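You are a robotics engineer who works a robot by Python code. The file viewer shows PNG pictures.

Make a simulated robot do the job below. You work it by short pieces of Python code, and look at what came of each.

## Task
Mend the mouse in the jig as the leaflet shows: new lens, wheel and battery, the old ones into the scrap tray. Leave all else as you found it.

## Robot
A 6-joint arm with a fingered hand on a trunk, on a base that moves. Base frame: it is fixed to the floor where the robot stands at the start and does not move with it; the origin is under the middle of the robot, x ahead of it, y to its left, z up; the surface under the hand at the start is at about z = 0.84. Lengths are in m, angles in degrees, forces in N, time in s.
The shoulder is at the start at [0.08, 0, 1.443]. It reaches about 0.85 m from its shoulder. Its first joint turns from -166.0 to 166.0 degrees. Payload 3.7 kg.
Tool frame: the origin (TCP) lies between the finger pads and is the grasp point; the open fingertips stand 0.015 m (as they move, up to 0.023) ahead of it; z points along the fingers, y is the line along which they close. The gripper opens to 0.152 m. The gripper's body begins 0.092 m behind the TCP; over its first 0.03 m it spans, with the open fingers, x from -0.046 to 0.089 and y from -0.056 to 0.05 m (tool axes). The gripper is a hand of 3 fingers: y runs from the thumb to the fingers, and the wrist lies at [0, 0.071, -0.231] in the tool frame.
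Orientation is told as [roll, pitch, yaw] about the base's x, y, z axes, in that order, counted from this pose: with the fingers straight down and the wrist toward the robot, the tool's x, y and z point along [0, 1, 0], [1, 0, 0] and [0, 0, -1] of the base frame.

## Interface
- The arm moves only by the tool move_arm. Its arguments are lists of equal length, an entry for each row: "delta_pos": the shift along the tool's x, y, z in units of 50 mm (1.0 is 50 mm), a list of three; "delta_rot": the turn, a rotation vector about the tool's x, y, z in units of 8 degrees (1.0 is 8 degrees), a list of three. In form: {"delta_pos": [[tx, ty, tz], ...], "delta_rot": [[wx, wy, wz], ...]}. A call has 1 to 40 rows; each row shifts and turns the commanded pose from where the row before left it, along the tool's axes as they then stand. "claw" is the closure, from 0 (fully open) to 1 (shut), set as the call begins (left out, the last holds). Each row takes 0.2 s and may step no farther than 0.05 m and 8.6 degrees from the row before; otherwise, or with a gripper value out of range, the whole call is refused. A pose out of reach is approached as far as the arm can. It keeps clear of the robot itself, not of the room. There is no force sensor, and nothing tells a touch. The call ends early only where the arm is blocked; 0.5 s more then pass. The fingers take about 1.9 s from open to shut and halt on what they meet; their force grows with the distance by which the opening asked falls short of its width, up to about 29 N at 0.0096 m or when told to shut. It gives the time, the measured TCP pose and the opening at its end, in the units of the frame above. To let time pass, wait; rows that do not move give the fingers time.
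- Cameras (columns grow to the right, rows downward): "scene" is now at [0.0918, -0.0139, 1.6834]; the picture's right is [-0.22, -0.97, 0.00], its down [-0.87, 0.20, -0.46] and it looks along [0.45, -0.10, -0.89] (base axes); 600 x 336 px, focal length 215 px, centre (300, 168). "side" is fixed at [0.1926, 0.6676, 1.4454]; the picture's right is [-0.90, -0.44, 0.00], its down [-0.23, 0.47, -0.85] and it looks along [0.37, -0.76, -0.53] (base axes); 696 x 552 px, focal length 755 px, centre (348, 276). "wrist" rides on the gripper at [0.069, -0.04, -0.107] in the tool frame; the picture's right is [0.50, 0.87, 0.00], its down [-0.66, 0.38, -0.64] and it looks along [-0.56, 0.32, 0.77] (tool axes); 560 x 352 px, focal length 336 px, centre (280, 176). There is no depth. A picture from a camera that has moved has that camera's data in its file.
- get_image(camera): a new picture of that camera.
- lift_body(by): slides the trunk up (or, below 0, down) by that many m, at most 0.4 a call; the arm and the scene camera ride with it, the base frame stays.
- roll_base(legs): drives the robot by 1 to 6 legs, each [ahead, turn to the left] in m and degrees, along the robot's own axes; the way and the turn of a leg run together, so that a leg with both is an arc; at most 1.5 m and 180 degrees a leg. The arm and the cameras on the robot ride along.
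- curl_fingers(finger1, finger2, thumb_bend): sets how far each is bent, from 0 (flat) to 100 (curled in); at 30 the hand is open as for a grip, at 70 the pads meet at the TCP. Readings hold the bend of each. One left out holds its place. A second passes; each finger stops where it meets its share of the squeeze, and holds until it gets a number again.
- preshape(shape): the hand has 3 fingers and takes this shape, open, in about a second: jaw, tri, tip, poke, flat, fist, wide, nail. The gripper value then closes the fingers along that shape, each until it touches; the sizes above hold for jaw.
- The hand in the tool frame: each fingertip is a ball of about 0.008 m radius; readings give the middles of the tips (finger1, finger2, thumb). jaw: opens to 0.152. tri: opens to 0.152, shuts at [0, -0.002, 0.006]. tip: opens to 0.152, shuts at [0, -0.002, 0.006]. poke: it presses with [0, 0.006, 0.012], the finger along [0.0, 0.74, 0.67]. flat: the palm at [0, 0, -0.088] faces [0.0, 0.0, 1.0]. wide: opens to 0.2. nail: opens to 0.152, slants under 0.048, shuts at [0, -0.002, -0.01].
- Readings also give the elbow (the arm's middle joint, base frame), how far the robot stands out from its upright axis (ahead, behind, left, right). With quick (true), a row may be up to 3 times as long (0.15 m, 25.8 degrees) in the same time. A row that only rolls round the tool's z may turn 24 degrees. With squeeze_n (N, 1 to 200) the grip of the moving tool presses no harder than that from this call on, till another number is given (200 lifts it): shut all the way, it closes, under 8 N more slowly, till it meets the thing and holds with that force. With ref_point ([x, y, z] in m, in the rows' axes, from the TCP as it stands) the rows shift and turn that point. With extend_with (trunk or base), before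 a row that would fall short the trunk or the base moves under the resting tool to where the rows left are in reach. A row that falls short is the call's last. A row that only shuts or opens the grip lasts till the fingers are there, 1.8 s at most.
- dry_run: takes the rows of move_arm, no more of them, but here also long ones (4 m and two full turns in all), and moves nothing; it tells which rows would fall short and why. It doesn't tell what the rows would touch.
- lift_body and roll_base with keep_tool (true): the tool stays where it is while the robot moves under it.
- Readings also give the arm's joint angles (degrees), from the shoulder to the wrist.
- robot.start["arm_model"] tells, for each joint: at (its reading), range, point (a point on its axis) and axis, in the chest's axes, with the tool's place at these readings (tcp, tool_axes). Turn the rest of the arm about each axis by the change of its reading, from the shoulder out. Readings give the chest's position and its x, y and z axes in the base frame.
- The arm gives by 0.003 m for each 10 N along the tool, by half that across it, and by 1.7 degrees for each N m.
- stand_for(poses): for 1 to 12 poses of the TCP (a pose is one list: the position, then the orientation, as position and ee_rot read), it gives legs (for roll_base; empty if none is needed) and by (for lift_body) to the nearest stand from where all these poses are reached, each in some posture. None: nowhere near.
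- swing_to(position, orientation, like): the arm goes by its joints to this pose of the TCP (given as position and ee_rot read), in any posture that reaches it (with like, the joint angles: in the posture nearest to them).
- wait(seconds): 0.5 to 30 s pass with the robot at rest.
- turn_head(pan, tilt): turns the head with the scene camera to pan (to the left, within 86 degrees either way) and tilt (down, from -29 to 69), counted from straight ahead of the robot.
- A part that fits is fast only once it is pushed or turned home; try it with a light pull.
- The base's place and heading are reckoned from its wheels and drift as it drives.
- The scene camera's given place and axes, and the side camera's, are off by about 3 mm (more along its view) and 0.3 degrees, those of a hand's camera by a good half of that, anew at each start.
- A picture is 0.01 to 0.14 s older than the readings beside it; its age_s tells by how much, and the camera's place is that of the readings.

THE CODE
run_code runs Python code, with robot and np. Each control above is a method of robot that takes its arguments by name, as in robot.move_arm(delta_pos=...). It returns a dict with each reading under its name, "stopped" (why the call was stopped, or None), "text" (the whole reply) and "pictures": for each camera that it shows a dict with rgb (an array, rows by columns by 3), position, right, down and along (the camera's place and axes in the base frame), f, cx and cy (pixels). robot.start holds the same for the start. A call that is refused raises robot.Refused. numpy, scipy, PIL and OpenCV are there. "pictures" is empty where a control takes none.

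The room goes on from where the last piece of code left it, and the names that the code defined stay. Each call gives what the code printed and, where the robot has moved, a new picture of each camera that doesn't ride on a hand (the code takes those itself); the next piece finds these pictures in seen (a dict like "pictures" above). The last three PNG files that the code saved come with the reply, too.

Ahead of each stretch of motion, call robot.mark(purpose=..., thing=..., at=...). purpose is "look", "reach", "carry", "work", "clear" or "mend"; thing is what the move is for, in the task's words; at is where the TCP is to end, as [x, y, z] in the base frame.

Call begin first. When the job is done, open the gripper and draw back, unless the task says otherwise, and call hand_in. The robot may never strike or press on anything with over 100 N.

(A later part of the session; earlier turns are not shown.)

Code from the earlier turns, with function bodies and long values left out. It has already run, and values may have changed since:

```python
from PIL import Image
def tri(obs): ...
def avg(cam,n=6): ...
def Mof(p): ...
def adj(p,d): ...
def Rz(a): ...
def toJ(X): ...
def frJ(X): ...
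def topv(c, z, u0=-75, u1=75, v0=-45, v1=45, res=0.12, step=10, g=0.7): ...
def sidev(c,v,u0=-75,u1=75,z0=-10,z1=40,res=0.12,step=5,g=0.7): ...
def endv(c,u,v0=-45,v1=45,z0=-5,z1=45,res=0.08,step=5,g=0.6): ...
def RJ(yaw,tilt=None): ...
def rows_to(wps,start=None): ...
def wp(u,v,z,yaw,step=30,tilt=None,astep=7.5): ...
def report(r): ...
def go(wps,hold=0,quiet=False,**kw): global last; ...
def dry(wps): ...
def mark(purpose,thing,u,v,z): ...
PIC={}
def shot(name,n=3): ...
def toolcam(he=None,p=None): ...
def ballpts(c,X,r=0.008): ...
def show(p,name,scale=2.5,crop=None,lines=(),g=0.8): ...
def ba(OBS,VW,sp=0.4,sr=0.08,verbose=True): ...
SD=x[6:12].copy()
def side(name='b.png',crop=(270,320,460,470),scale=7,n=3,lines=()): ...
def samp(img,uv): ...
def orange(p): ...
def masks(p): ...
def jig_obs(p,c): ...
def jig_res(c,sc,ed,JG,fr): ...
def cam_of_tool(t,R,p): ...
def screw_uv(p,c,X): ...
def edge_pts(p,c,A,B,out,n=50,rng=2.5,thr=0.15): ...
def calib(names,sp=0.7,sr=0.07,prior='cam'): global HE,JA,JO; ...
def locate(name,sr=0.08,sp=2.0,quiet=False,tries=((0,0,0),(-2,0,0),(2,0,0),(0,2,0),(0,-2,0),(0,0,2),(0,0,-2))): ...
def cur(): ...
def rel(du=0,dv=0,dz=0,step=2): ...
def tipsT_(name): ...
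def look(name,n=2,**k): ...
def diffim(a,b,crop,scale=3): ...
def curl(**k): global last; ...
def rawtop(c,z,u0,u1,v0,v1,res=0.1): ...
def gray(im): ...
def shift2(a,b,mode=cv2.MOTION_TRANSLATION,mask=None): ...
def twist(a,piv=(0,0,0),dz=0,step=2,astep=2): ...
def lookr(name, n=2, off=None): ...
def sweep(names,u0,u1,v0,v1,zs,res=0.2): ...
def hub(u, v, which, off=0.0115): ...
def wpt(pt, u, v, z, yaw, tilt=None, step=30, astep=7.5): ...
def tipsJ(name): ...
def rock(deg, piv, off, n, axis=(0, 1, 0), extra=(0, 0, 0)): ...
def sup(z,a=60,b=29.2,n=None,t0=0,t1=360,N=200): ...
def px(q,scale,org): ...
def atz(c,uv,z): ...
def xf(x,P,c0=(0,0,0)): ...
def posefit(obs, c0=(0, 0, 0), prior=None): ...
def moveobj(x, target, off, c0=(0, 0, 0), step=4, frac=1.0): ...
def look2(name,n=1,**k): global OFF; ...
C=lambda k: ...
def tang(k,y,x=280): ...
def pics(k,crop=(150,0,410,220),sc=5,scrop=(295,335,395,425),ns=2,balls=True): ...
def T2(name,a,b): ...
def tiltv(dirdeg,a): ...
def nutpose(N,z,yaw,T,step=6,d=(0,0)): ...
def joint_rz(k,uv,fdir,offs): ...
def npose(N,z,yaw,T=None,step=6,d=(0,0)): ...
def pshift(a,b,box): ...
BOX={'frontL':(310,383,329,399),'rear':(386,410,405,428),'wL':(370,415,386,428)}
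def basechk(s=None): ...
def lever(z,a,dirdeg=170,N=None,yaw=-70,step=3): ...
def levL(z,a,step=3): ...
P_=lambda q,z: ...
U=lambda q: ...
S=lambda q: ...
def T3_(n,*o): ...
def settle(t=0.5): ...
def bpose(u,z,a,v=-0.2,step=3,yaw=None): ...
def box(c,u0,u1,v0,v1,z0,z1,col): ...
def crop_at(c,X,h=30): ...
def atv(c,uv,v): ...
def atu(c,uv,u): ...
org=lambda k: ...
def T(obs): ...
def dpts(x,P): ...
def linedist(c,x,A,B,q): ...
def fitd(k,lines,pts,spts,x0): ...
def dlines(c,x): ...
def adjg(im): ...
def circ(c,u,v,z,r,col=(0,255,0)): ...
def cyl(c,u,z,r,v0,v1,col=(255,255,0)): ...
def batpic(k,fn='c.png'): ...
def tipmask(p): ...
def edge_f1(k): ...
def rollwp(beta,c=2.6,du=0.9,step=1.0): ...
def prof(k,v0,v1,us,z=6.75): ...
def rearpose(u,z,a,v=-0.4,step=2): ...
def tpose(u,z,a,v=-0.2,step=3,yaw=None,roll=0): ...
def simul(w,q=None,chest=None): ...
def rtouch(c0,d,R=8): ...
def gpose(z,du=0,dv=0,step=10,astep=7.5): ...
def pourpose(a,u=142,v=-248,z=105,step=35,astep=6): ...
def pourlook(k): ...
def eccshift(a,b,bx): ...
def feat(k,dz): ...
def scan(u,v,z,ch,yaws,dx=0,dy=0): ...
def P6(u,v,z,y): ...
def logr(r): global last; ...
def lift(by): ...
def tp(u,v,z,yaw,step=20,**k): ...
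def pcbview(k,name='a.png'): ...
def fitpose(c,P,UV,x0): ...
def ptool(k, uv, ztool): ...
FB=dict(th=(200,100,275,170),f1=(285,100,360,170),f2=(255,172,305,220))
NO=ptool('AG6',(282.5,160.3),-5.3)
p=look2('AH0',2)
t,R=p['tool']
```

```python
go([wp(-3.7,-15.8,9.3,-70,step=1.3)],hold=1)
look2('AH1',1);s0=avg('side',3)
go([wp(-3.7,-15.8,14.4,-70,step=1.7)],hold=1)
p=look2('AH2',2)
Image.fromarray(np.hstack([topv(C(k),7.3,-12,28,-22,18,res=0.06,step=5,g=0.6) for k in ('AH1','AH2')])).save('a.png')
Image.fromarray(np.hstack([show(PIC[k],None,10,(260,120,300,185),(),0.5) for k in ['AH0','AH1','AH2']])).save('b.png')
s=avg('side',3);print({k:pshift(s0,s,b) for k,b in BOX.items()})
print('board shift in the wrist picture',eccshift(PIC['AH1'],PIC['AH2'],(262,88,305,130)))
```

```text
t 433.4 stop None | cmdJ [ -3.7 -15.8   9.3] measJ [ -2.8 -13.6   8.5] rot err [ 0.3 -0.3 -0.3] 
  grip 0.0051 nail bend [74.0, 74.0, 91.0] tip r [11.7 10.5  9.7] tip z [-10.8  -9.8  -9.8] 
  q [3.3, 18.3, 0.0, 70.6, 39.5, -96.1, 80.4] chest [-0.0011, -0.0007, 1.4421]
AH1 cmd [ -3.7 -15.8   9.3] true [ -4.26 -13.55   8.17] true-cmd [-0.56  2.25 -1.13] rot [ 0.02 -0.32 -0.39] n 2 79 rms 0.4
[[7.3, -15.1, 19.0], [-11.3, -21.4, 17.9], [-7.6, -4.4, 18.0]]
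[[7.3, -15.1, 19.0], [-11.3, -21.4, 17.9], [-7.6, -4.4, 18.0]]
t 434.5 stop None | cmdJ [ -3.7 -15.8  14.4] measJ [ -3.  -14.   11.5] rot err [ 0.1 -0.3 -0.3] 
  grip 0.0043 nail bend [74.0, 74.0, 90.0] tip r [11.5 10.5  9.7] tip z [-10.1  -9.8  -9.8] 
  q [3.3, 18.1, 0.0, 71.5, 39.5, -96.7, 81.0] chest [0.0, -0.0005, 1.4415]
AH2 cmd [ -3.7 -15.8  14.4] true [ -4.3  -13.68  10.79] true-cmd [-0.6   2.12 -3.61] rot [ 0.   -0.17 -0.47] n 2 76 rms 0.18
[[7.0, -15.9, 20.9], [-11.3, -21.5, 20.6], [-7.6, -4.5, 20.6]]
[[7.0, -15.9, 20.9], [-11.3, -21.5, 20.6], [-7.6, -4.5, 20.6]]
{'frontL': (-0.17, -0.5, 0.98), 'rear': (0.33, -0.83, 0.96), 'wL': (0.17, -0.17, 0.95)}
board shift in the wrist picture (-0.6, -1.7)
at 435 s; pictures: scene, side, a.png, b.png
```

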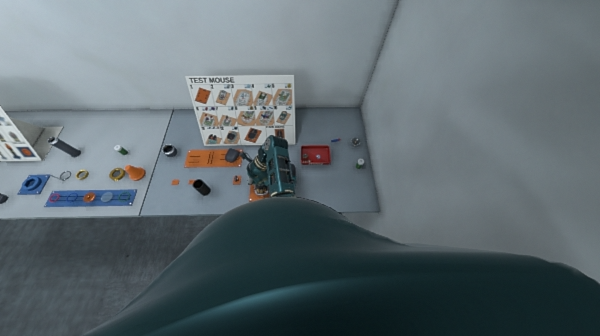

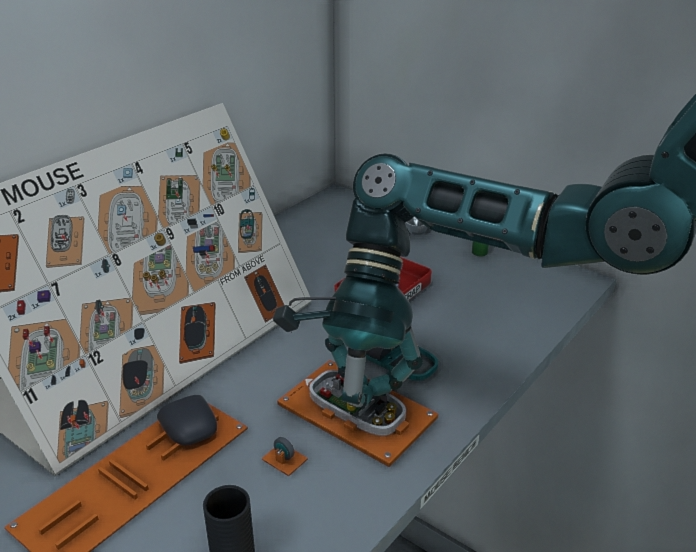

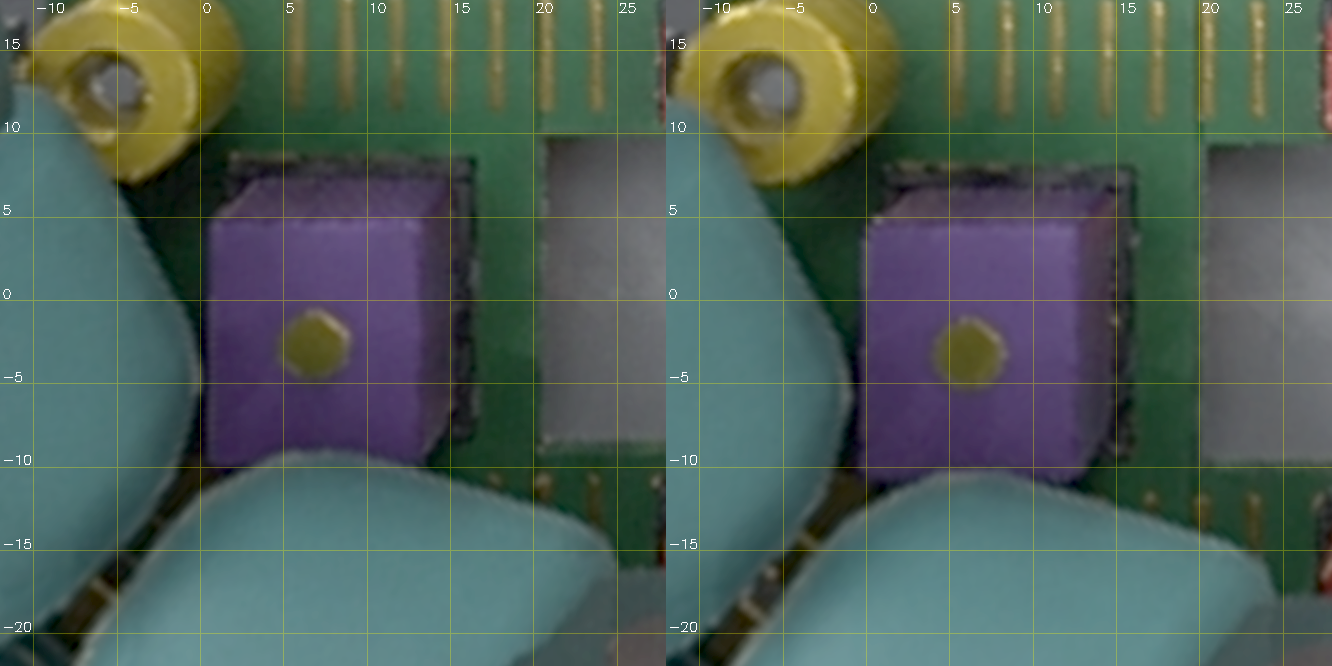

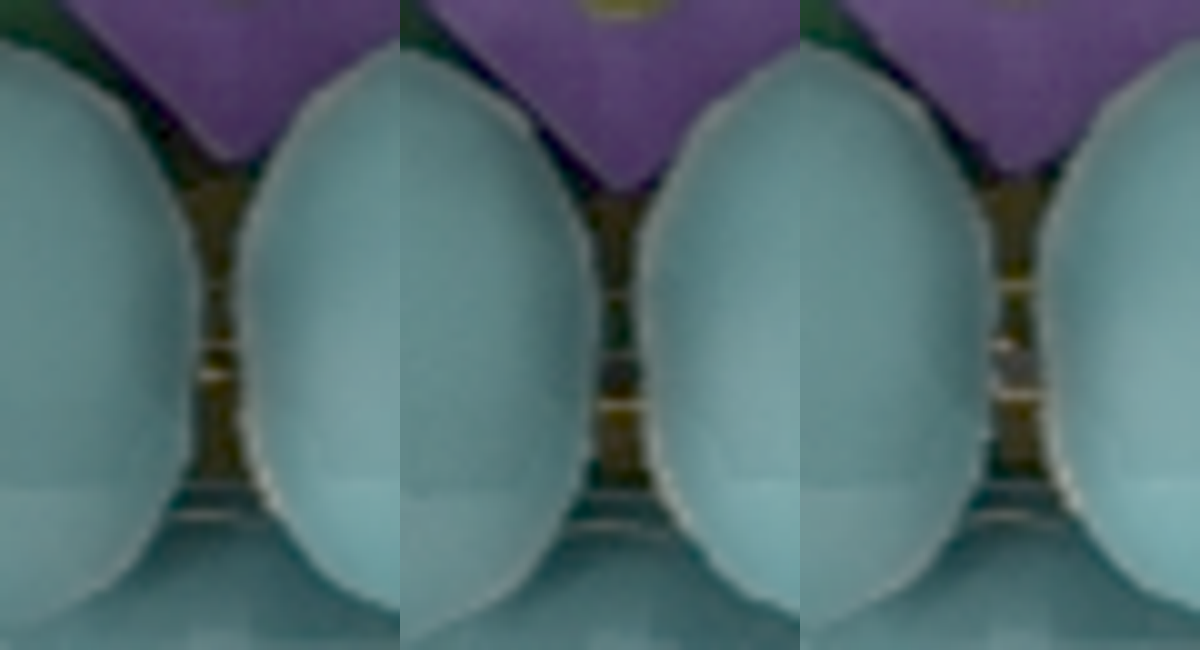

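```python
mark('clear','nut (right post)',-4.2,-13.5,30)
go([wp(-3.7,-15.8,11.6,-70,step=1.5)],hold=0)
go([],hold=2,claw=0.875)
OF=np.array([-0.3,2.3,-3.0])
mark('reach','new wheel',15.5,107.3,23)
go([tp(-4,-13.3,24,-70,step=8),tp(8,40,62,-86,step=22)])
logr(robot.preshape(shape='tip'))
p=look2('AH3',3)
show(p,'a.png',2.5,None,(),0.7)
s=adj(avg('side',3),SD);PIC['sAH3']=s
for k in ['O0','O1','O2','O3']:
    if k in PIC and 'tool' in PIC[k]: print(k,toJ(PIC[k]['tool'][0]).round(2),toJ(PIC[k]['cmd'][0]).round(2),tipsJ(k).round(1).tolist())
Image.fromarray(np.hstack([show(PIC[k],None,3.2,(150,0,410,260),(),0.6) for k in ['O1','O2']])).save('b.png')
```

```text
t 435.3 stop None | cmdJ [ -3.7 -15.8  11.6] measJ [ -2.5 -14.6   9.4] rot err [ 0.1 -0.3 -0.3] 
  grip 0.0046 nail bend [74.0, 74.0, 90.0] tip r [11.5 10.5  9.7] tip z [-10.1  -9.8  -9.8] 
  q [3.3, 18.2, 0.0, 70.9, 39.5, -96.3, 80.6] chest [-0.0003, -0.0005, 1.4416]
t 436.7 stop None | cmdJ [ -3.7 -15.8  11.6] measJ [ -3.1 -13.4   8.4] rot err [ 0.1 -0.2 -0.3] 
  grip 0.0185 nail bend [71.0, 71.0, 57.0] tip r [17.5 17.3 17.4] tip z [ -9.7 -10.4 -10.2] 
  q [3.3, 18.2, 0.0, 70.7, 39.4, -96.2, 80.5] chest [0.0001, -0.0005, 1.4416]
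t 438.5 stop None | cmdJ [ 8.3 37.7 65. ] measJ [ 8.9 40.1 61.7] rot err [ 0.  -0.2 -0.3] 
  grip 0.0187 nail bend [71.0, 71.0, 57.0] tip r [17.5 18.3 17.4] tip z [ -9.7 -10.  -10.2] 
  q [-4.0, 18.4, 0.0, 82.2, 38.9, -90.4, 105.8] chest [0.0001, -0.0004, 1.4416]
t 439.4 stop None | cmdJ [ 8.3 37.7 65. ] measJ [ 8.7 39.7 61.5] rot err [ 0.  -0.2 -0.2] 
  grip 0.1454 tip bend [30.0, 31.0, 32.0] tip r [83.7 82.7 83.6] tip z [6.9 6.3 7.2] 
  q [-3.9, 18.3, 0.0, 82.1, 39.0, -90.4, 105.7] chest [0.0, -0.0005, 1.4416]
AH3 cmd [ 8.3 37.7 65. ] true [ 7.21 40.95 61.24] true-cmd [-1.09  3.25 -3.76] rot [ 0.06 -0.03 -0.33] n 2 141 rms 0.25
[[82.1, 3.8, 54.3], [-61.6, -5.0, 54.8], [1.2, 124.3, 54.1]]
[[82.1, 3.8, 54.3], [-61.6, -5.0, 54.8], [1.2, 124.3, 54.1]]
O0 [34.82 -1.83 41.63] [35.6 -3.6 43. ] [[48.8, -9.6, 53.5], [19.7, -10.4, 52.8], [35.5, 19.5, 53.0]]
O1 [34.38 -2.99 40.57] [35.6 -4.1 41. ] [[51.1, -12.0, 34.0], [19.0, -11.9, 33.8], [33.9, 16.0, 34.9]]
O2 [34.44 -2.93 29.63] [36.  -3.9 30.2] [[43.1, -7.6, 24.4], [24.8, -9.4, 24.3], [33.9, 10.1, 23.5]]
O3 [34.73 -2.71 53.3 ] [36.  -3.9 54.2] [[43.4, -7.4, 48.0], [25.1, -9.1, 48.0], [34.2, 10.3, 47.2]]
at 440 s; pictures: scene, side, a.png, b.png
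```

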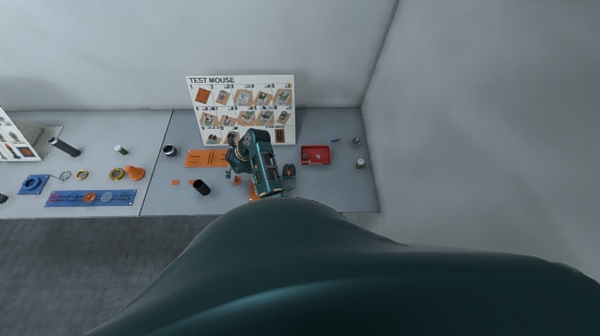

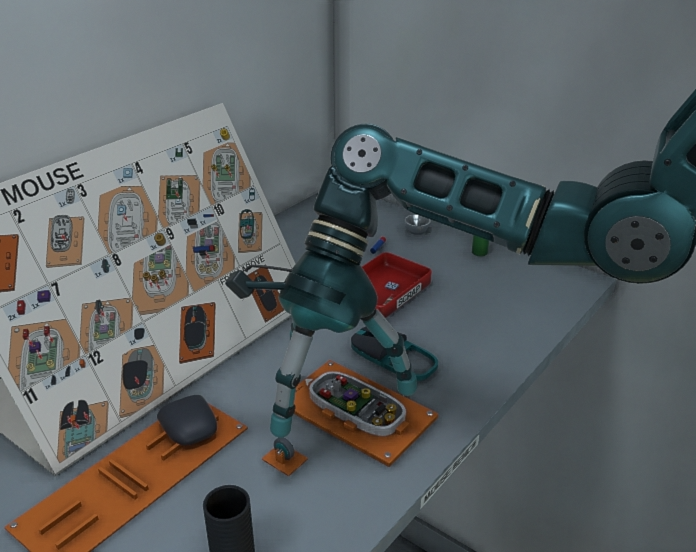

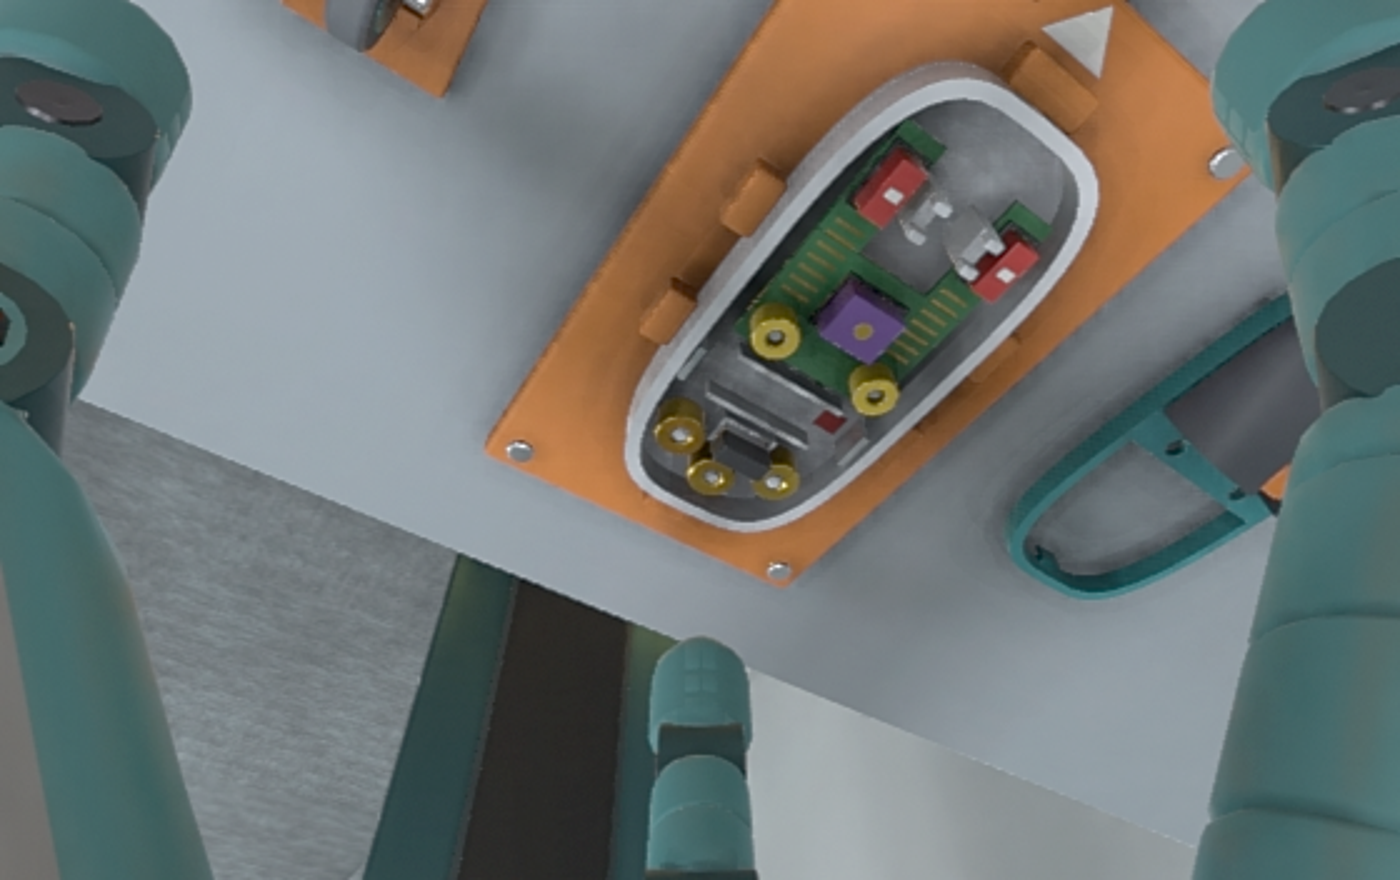

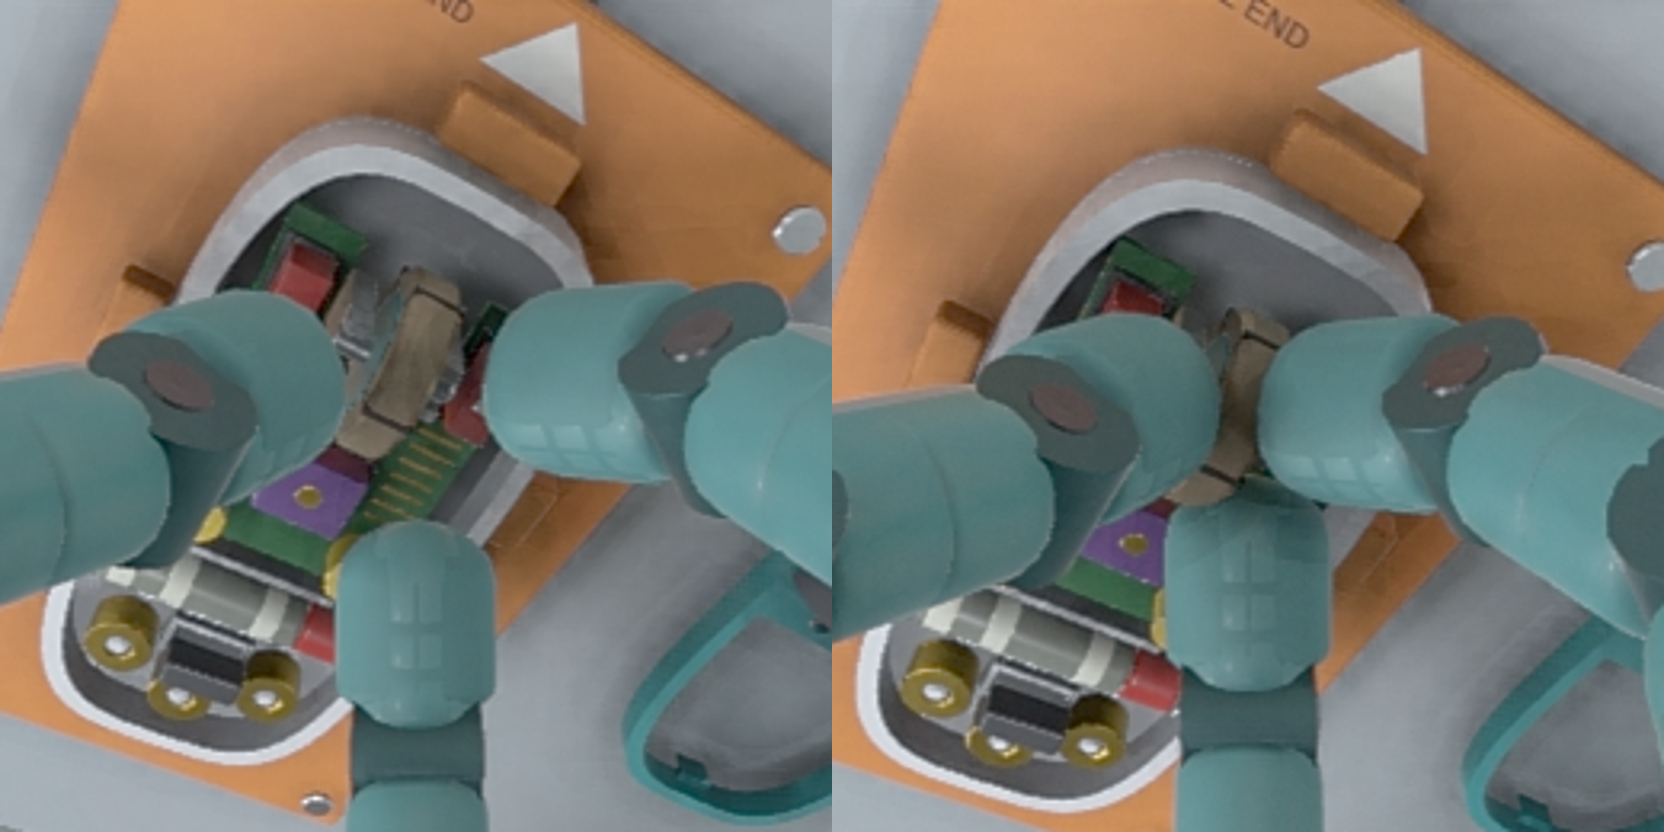

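```python
Image.fromarray(np.hstack([show(PIC['AG4'],None,7,(370,0,490,90),(),0.7),show(PIC['AG3'],None,7,(350,0,470,90),(),0.7)])).save('a.png')
Image.fromarray(np.hstack([show(PIC['AH3'],None,7,(100,0,220,60),(),0.7),show(PIC['AD7'],None,7,(20,50,140,110),(),0.7)])).save('b.png')
show(PIC['sAB4'] if False else adj(avg('side',5),SD),'c.png',20,(262,430,310,478),(),0.7)
```

```text
at 440 s; pictures: a.png, b.png, c.png
```

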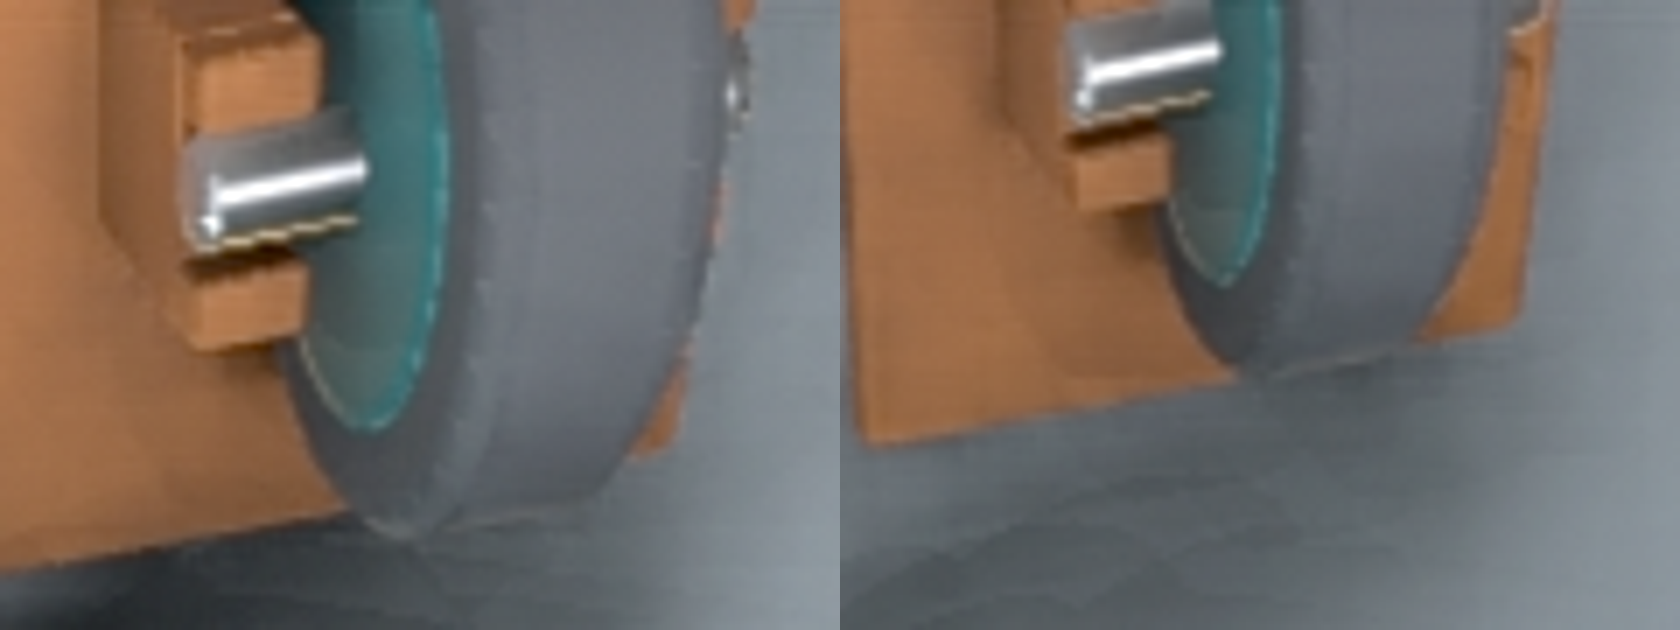

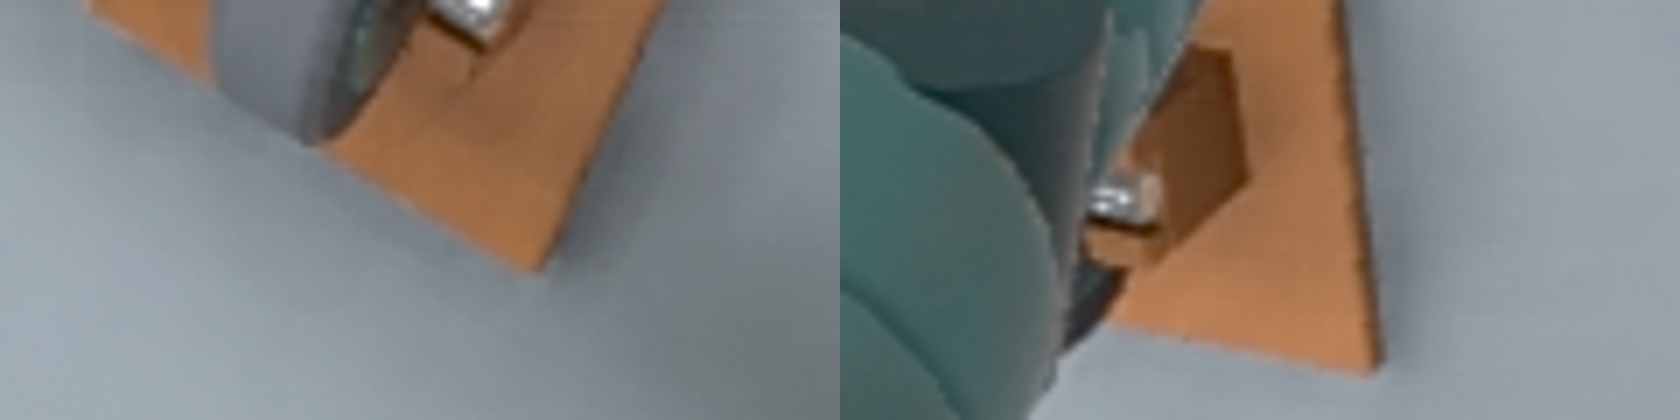

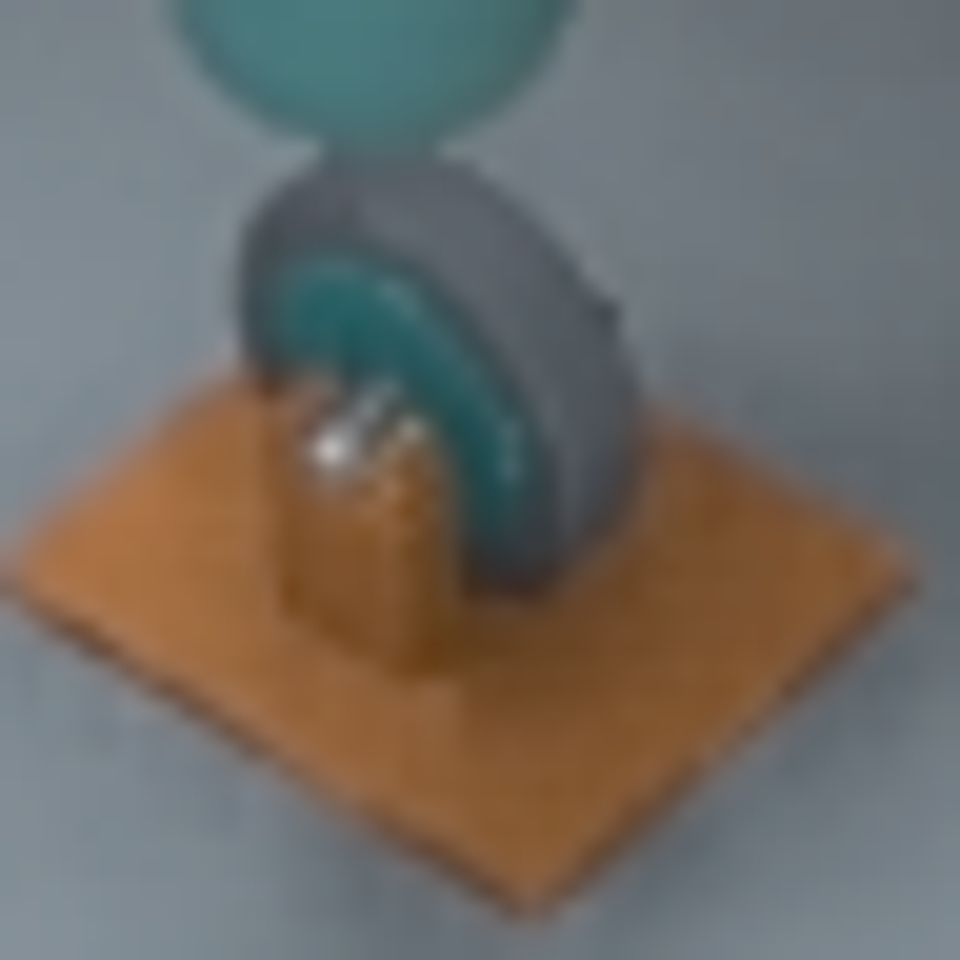

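```python
s=adj(avg('side',2),SD)
X,res=tri([(C('AG4'),370+197/7,193/7),(C('AG3'),350+(1078-840)/7,70/7),(s,262+333/20,430+452/20)]);print('left end',toJ(X).round(1),res)
X,res=tri([(C('AD7'),20+(1150-840)/7,50+198/7),(C('AH3'),100+497/7,10/7),(C('AG4'),370+738/7,85/7)]);print('right end',toJ(X).round(1),res)
X,res=tri([(C('AG4'),370+197/7,193/7),(C('AF2'),1110/2.5,2)]);print(toJ(X).round(1),res)
OF=np.array([-0.5,2.9,-3.2])
w=[tp(13,90,56,-90,step=10),tp(15.3,107.3,44,-90,step=10),tp(15.3,107.3,34,-90,step=6)]
dry(w)
```

```text
left end [ 16.2 117.7   7.2] [array([ 4.3, -0.2]), array([-1.4,  1. ]), array([-0.5,  0.4])]
right end [ 16.1 101.    7.9] [array([-0.5, -0.4]), array([ 1.1, -0.5]), array([-0.5,  2.7])]
[ 16.5 117.8   9.7] [array([7. , 1.7]), array([-1.3, -7.1])]
11 rows: every row is in reach
fingertips at the last pose, as now bent (base frame): [[0.578, 0.105, 0.879], [0.435, 0.135, 0.878], [0.532, 0.243, 0.878]]
at 440 s; pictures: scene, side
```

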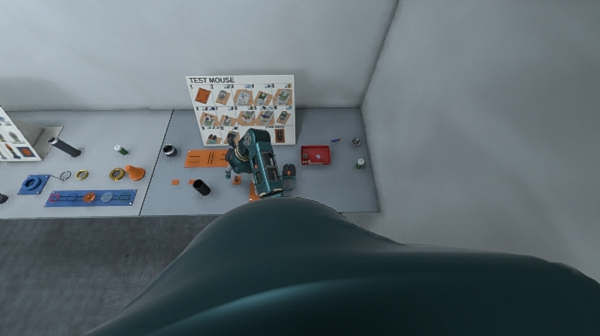

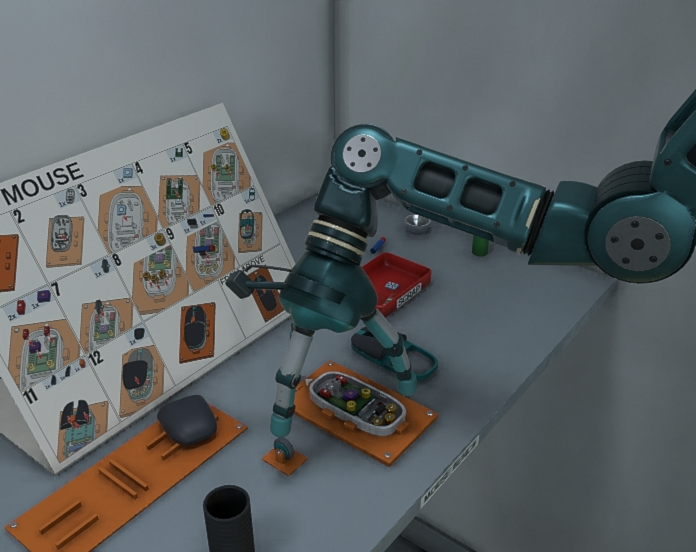

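```python
mark('reach','new wheel',16,106.4,22.3)
w=[tp(13,90,56,-90,step=12),tp(16,106.4,44,-90,step=10),tp(16,106.4,33.5,-90,step=6)]
go(w,hold=2,claw=0.86,squeeze_n=6)
p=lookr('AH4',3)
print(toJ(p['tool'][0]).round(2),tipsJ('AH4').round(1).tolist())
show(p,'a.png',5,(170,30,390,230),(),0.6)
Image.fromarray(np.hstack([topv(C('AH4'),7.7,-4,36,90,130,res=0.05,step=5,g=0.6),topv(C('O1'),15,15,55,-20,20,res=0.05,step=5,g=0.6)])).save('b.png')
```

```text
t 442.4 stop None | cmdJ [ 16.5 103.5  36.7] measJ [ 17.2 105.6  35.1] rot err [ 0.1 -0.4 -0. ] 
  grip 0.0213 tip bend [70.0, 70.0, 64.0] tip r [ 9.9 10.8 14.4] tip z [3.1 3.5 3. ] 
  q [-12.2, 23.1, 0.0, 68.5, 37.2, -75.8, 109.5] chest [0.0, -0.0005, 1.4416]
AH4 cam TCP [ 17.3 107.   33.3] read [ 17.2 105.6  35.1] cmd [ 16.5 103.5  36.7]
[ 16.72 106.53  34.01] [[25.4, 101.7, 30.9], [7.3, 101.1, 30.5], [16.9, 120.9, 31.0]]
at 442 s; pictures: scene, side, a.png, b.png
```

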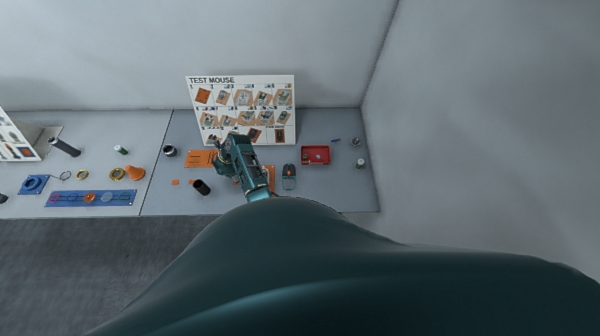

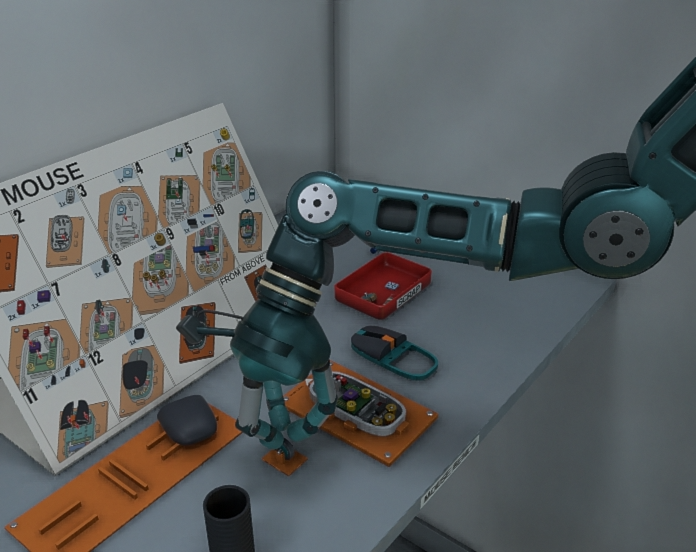

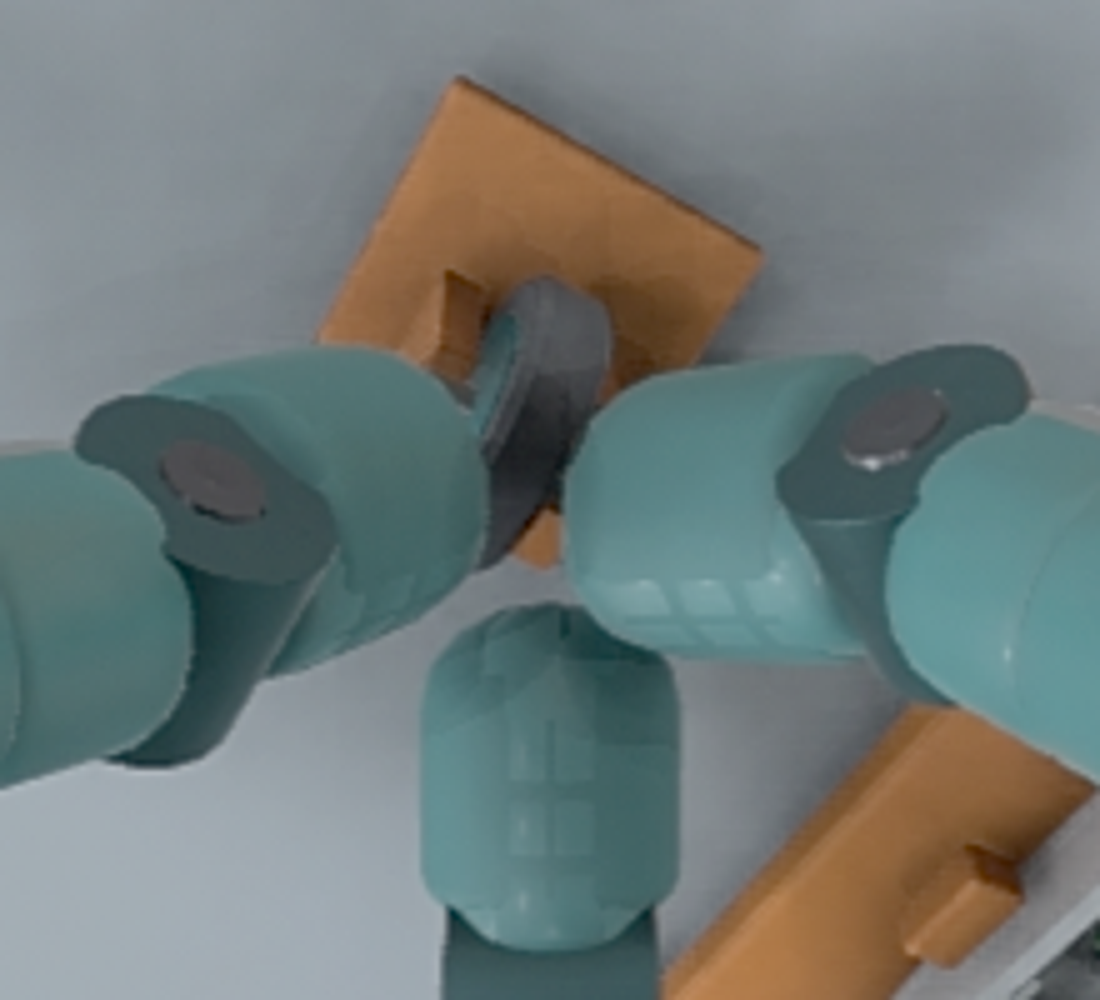

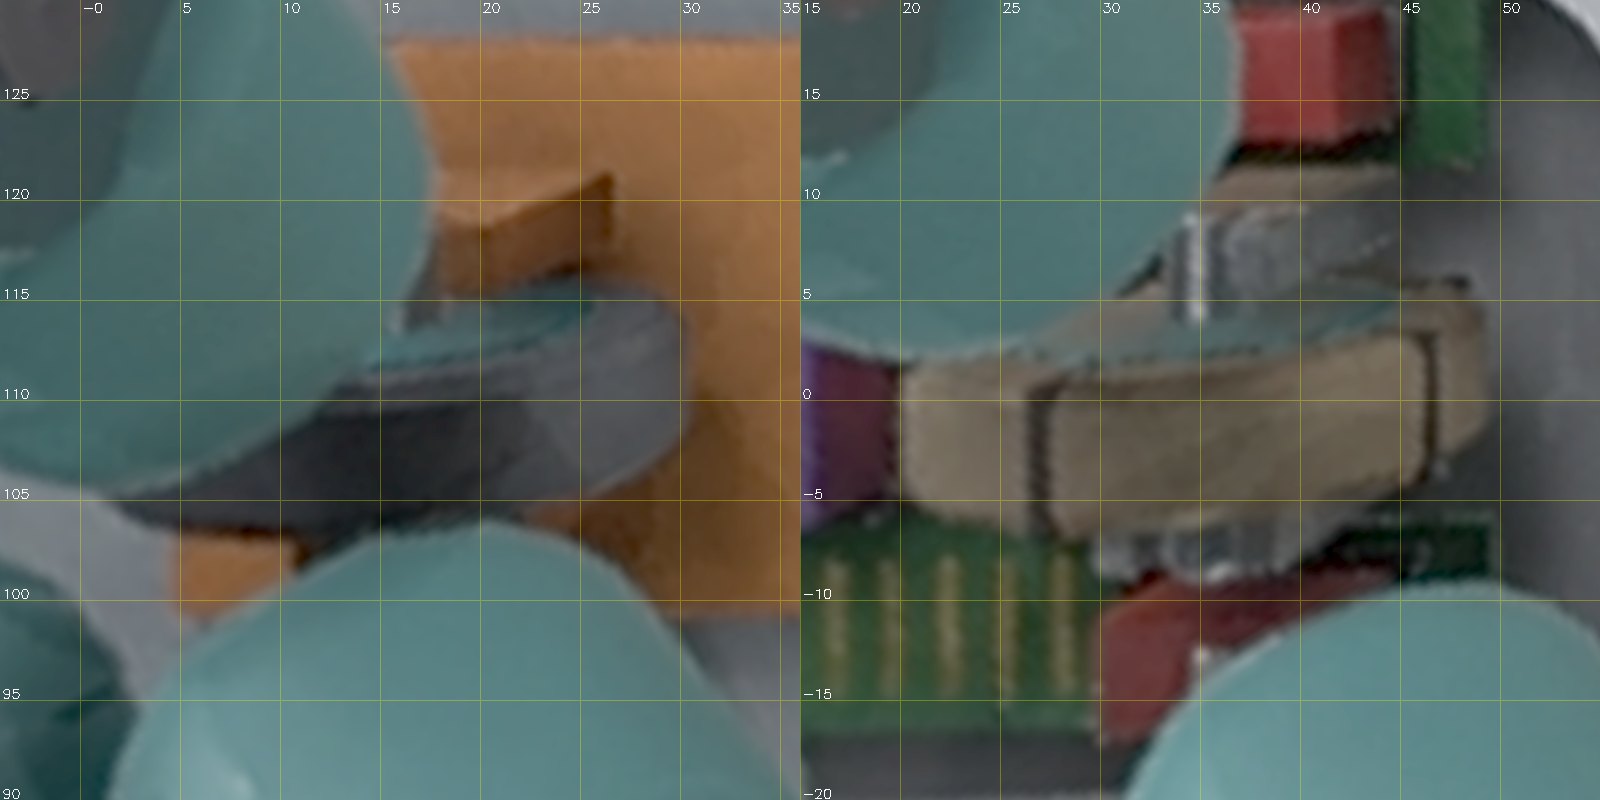

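```python
go([wp(15.9,103.9,36.5,-90,step=0.3),wp(15.9,103.9,25.0,-90,step=3)],hold=1)
p=lookr('AH5',2)
print(toJ(p['tool'][0]).round(2),tipsJ('AH5').round(1).tolist())
show(p,'a.png',5,(170,30,390,230),(),0.6)
Image.fromarray(topv(C('AH5'),7.7,-4,36,90,130,res=0.05,step=5,g=0.6)).save('b.png')
s=adj(avg('side',3),SD);show(s,'c.png',12,(240,415,330,485),(),0.6)
```

```text
t 444.1 stop None | cmdJ [ 15.9 103.9  25. ] measJ [ 16.1 105.6  21.3] rot err [ 0.1 -0.4 -0. ] 
  grip 0.0213 tip bend [65.0, 65.0, 65.0] tip r [18.2 18.4 18.6] tip z [6.7 6.1 6.6] 
  q [-12.2, 23.4, 0.0, 65.3, 37.7, -73.5, 107.7] chest [0.0, -0.0004, 1.4416]
AH5 cam TCP [ 16.2 106.9  20.9] read [ 16.1 105.6  21.3] cmd [ 15.9 103.9  25. ]
[ 15.64 106.44  20.95] [[31.5, 97.6, 14.3], [-0.5, 97.5, 14.9], [15.7, 125.0, 14.4]]
at 444 s; pictures: scene, side, a.png, b.png, c.png
```

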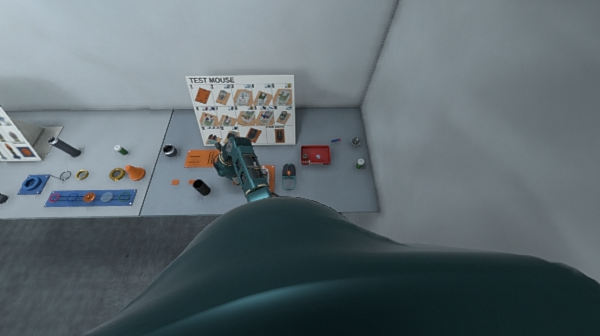

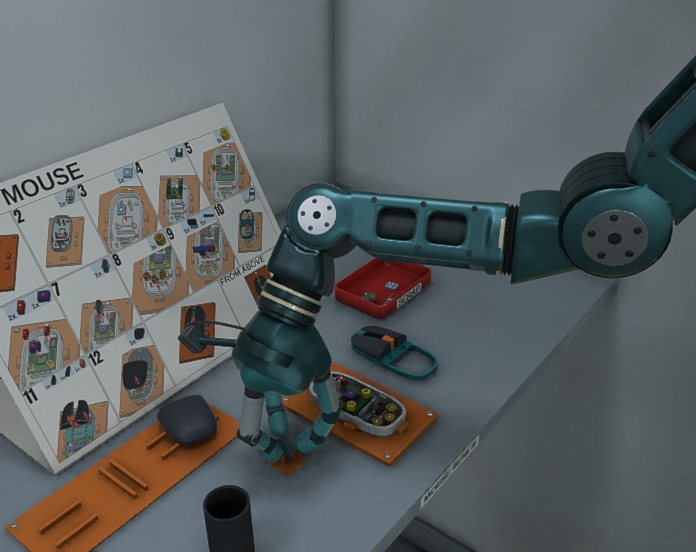

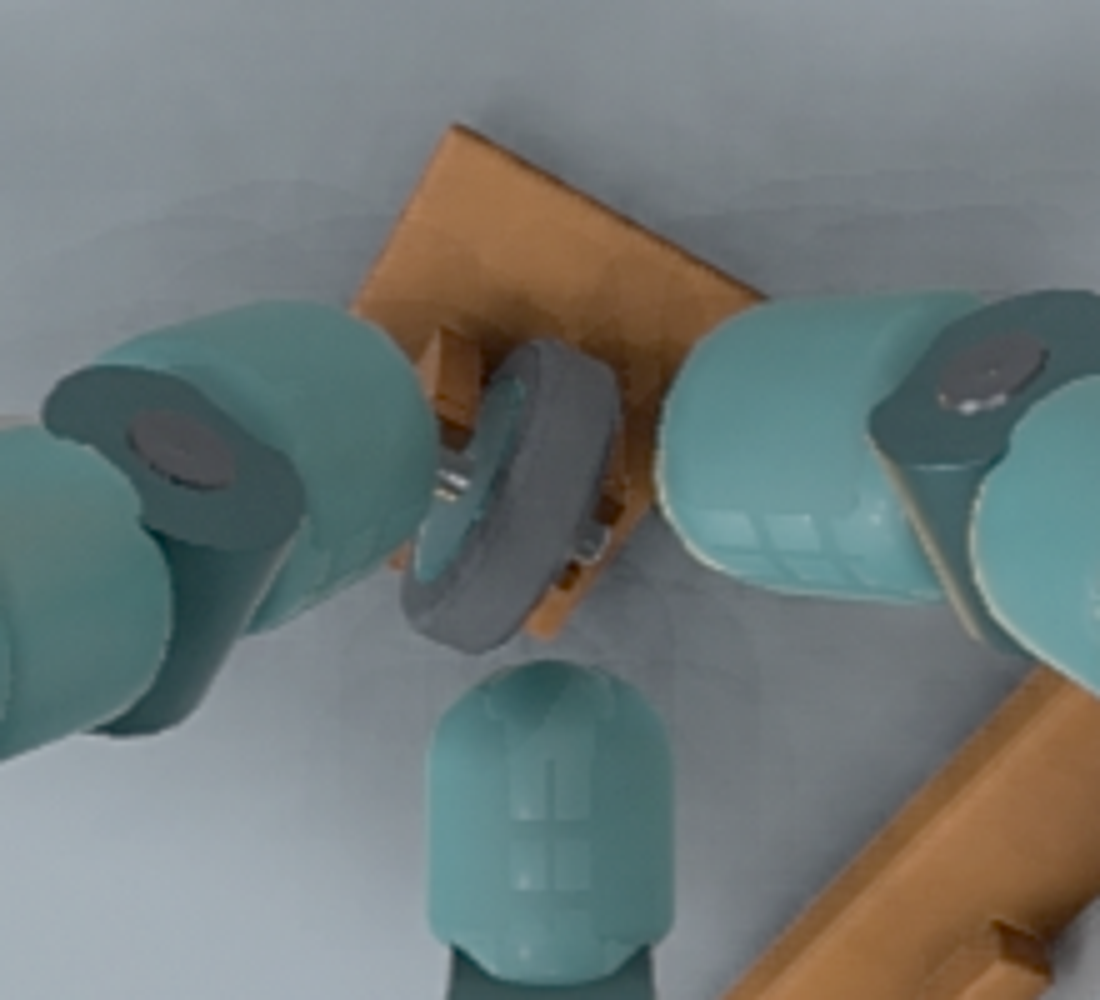

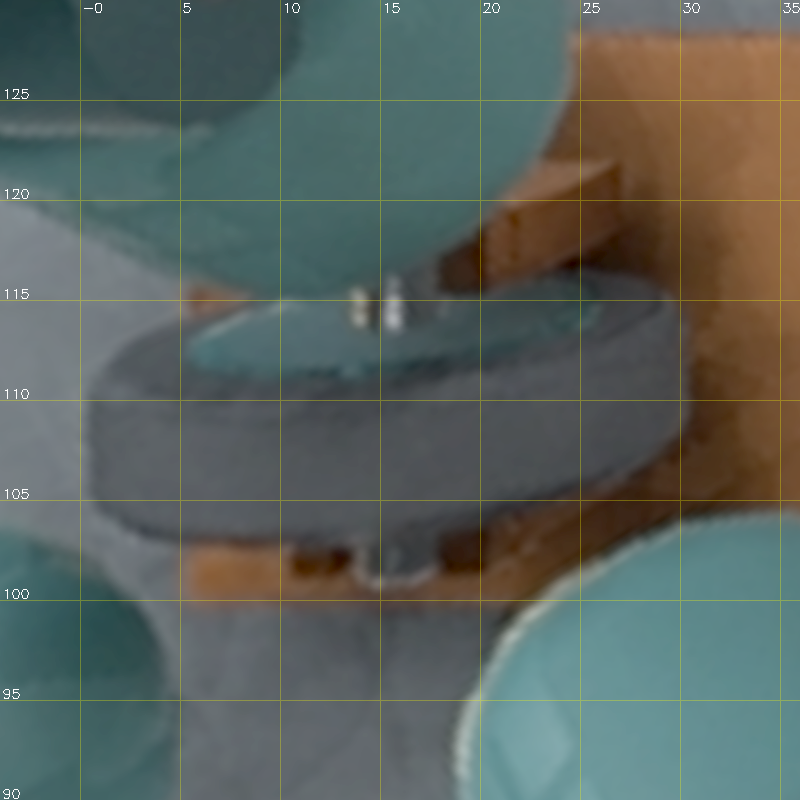

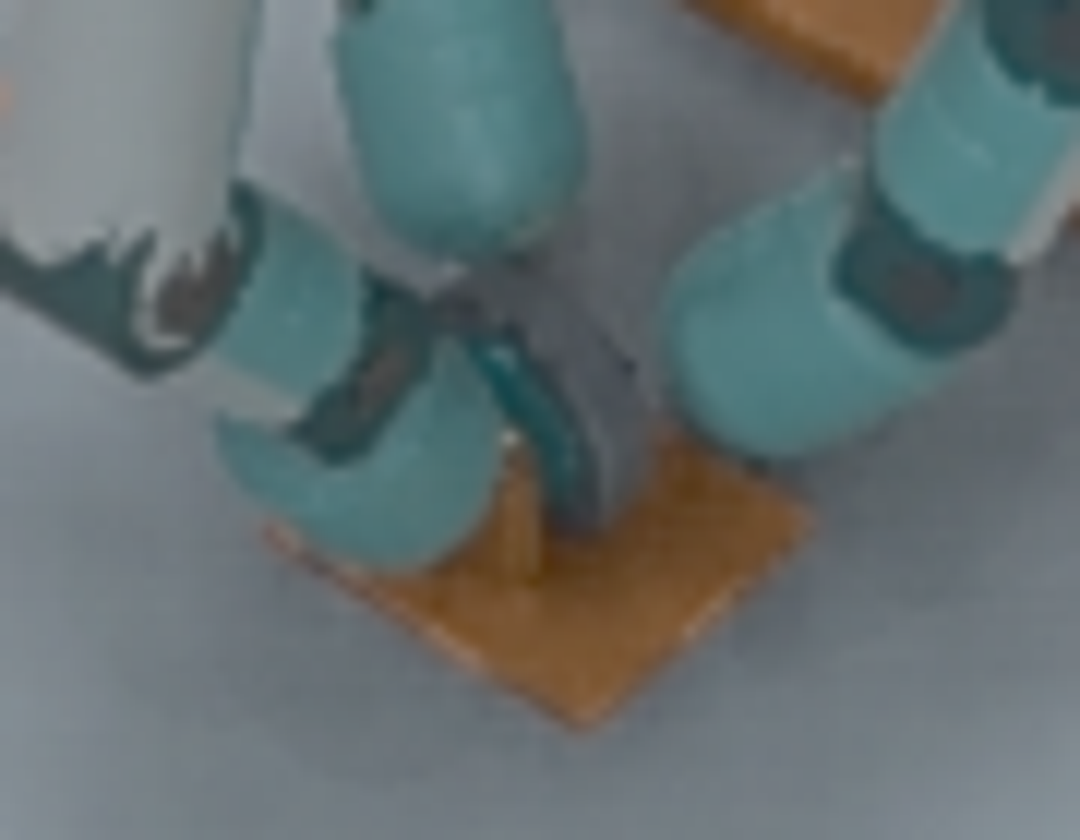

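```python
go([wp(15.9,103.9,26.0,-90,step=3)],hold=0)
go([],hold=1,claw=1.0,squeeze_n=6)
p=lookr('AH6',2);print(tipsJ('AH6').round(1).tolist())
mark('carry','new wheel',34.4,-2.9,29.6)
go([wp(15.9,103.9,33,-90,step=3.5)],hold=1)
p=lookr('AH7',2)
Image.fromarray(np.hstack([show(PIC[k],None,5,(220,60,340,200),(),0.6) for k in ['AH6','AH7','O3']])).save('a.png')
s=adj(avg('side',3),SD);PIC['sAH7']=s;show(s,'c.png',12,(240,415,330,485),(),0.6)
```

```text
t 444.5 stop None | cmdJ [ 15.9 103.9  26. ] measJ [ 17.  106.4  23.5] rot err [ 0.1 -0.5 -0. ] 
  grip 0.0213 tip bend [65.0, 65.0, 65.0] tip r [18.2 18.4 18.6] tip z [6.7 6.1 6.6] 
  q [-12.2, 23.4, 0.0, 65.6, 37.7, -73.7, 107.9] chest [0.0, -0.0004, 1.4416]
t 445.8 stop None | cmdJ [ 15.9 103.9  26. ] measJ [ 17.1 106.1  23.4] rot err [ 0.1 -0.5 -0. ] 
  grip 0.0107 tip bend [69.0, 69.0, 67.0] tip r [11.9 11.9 12.8] tip z [5.1 5.1 6.1] 
  q [-12.2, 23.4, 0.0, 65.6, 37.6, -73.7, 107.9] chest [0.0001, -0.0006, 1.4416]
AH6 cam TCP [ 16.6 105.7  21.8] read [ 17.1 106.1  23.4] cmd [ 15.9 103.9  26. ]
[[26.7, 100.1, 17.3], [6.5, 99.5, 17.3], [16.3, 118.9, 16.3]]
t 446.9 stop None | cmdJ [ 15.9 103.9  33. ] measJ [ 16.8 105.8  30.2] rot err [ 0.1 -0.4 -0. ] 
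  grip 0.0103 tip bend [69.0, 69.0, 68.0] tip r [11.9 11.9 12.8] tip z [5.1 5.1 6.1] 
  q [-12.2, 23.2, 0.0, 67.5, 37.4, -75.0, 108.9] chest [0.0002, -0.0004, 1.4416]
AH7 cam TCP [ 15.6 105.2  28.7] read [ 16.8 105.8  30.2] cmd [ 15.9 103.9  33. ]
at 447 s; pictures: scene, side, a.png, c.png
```

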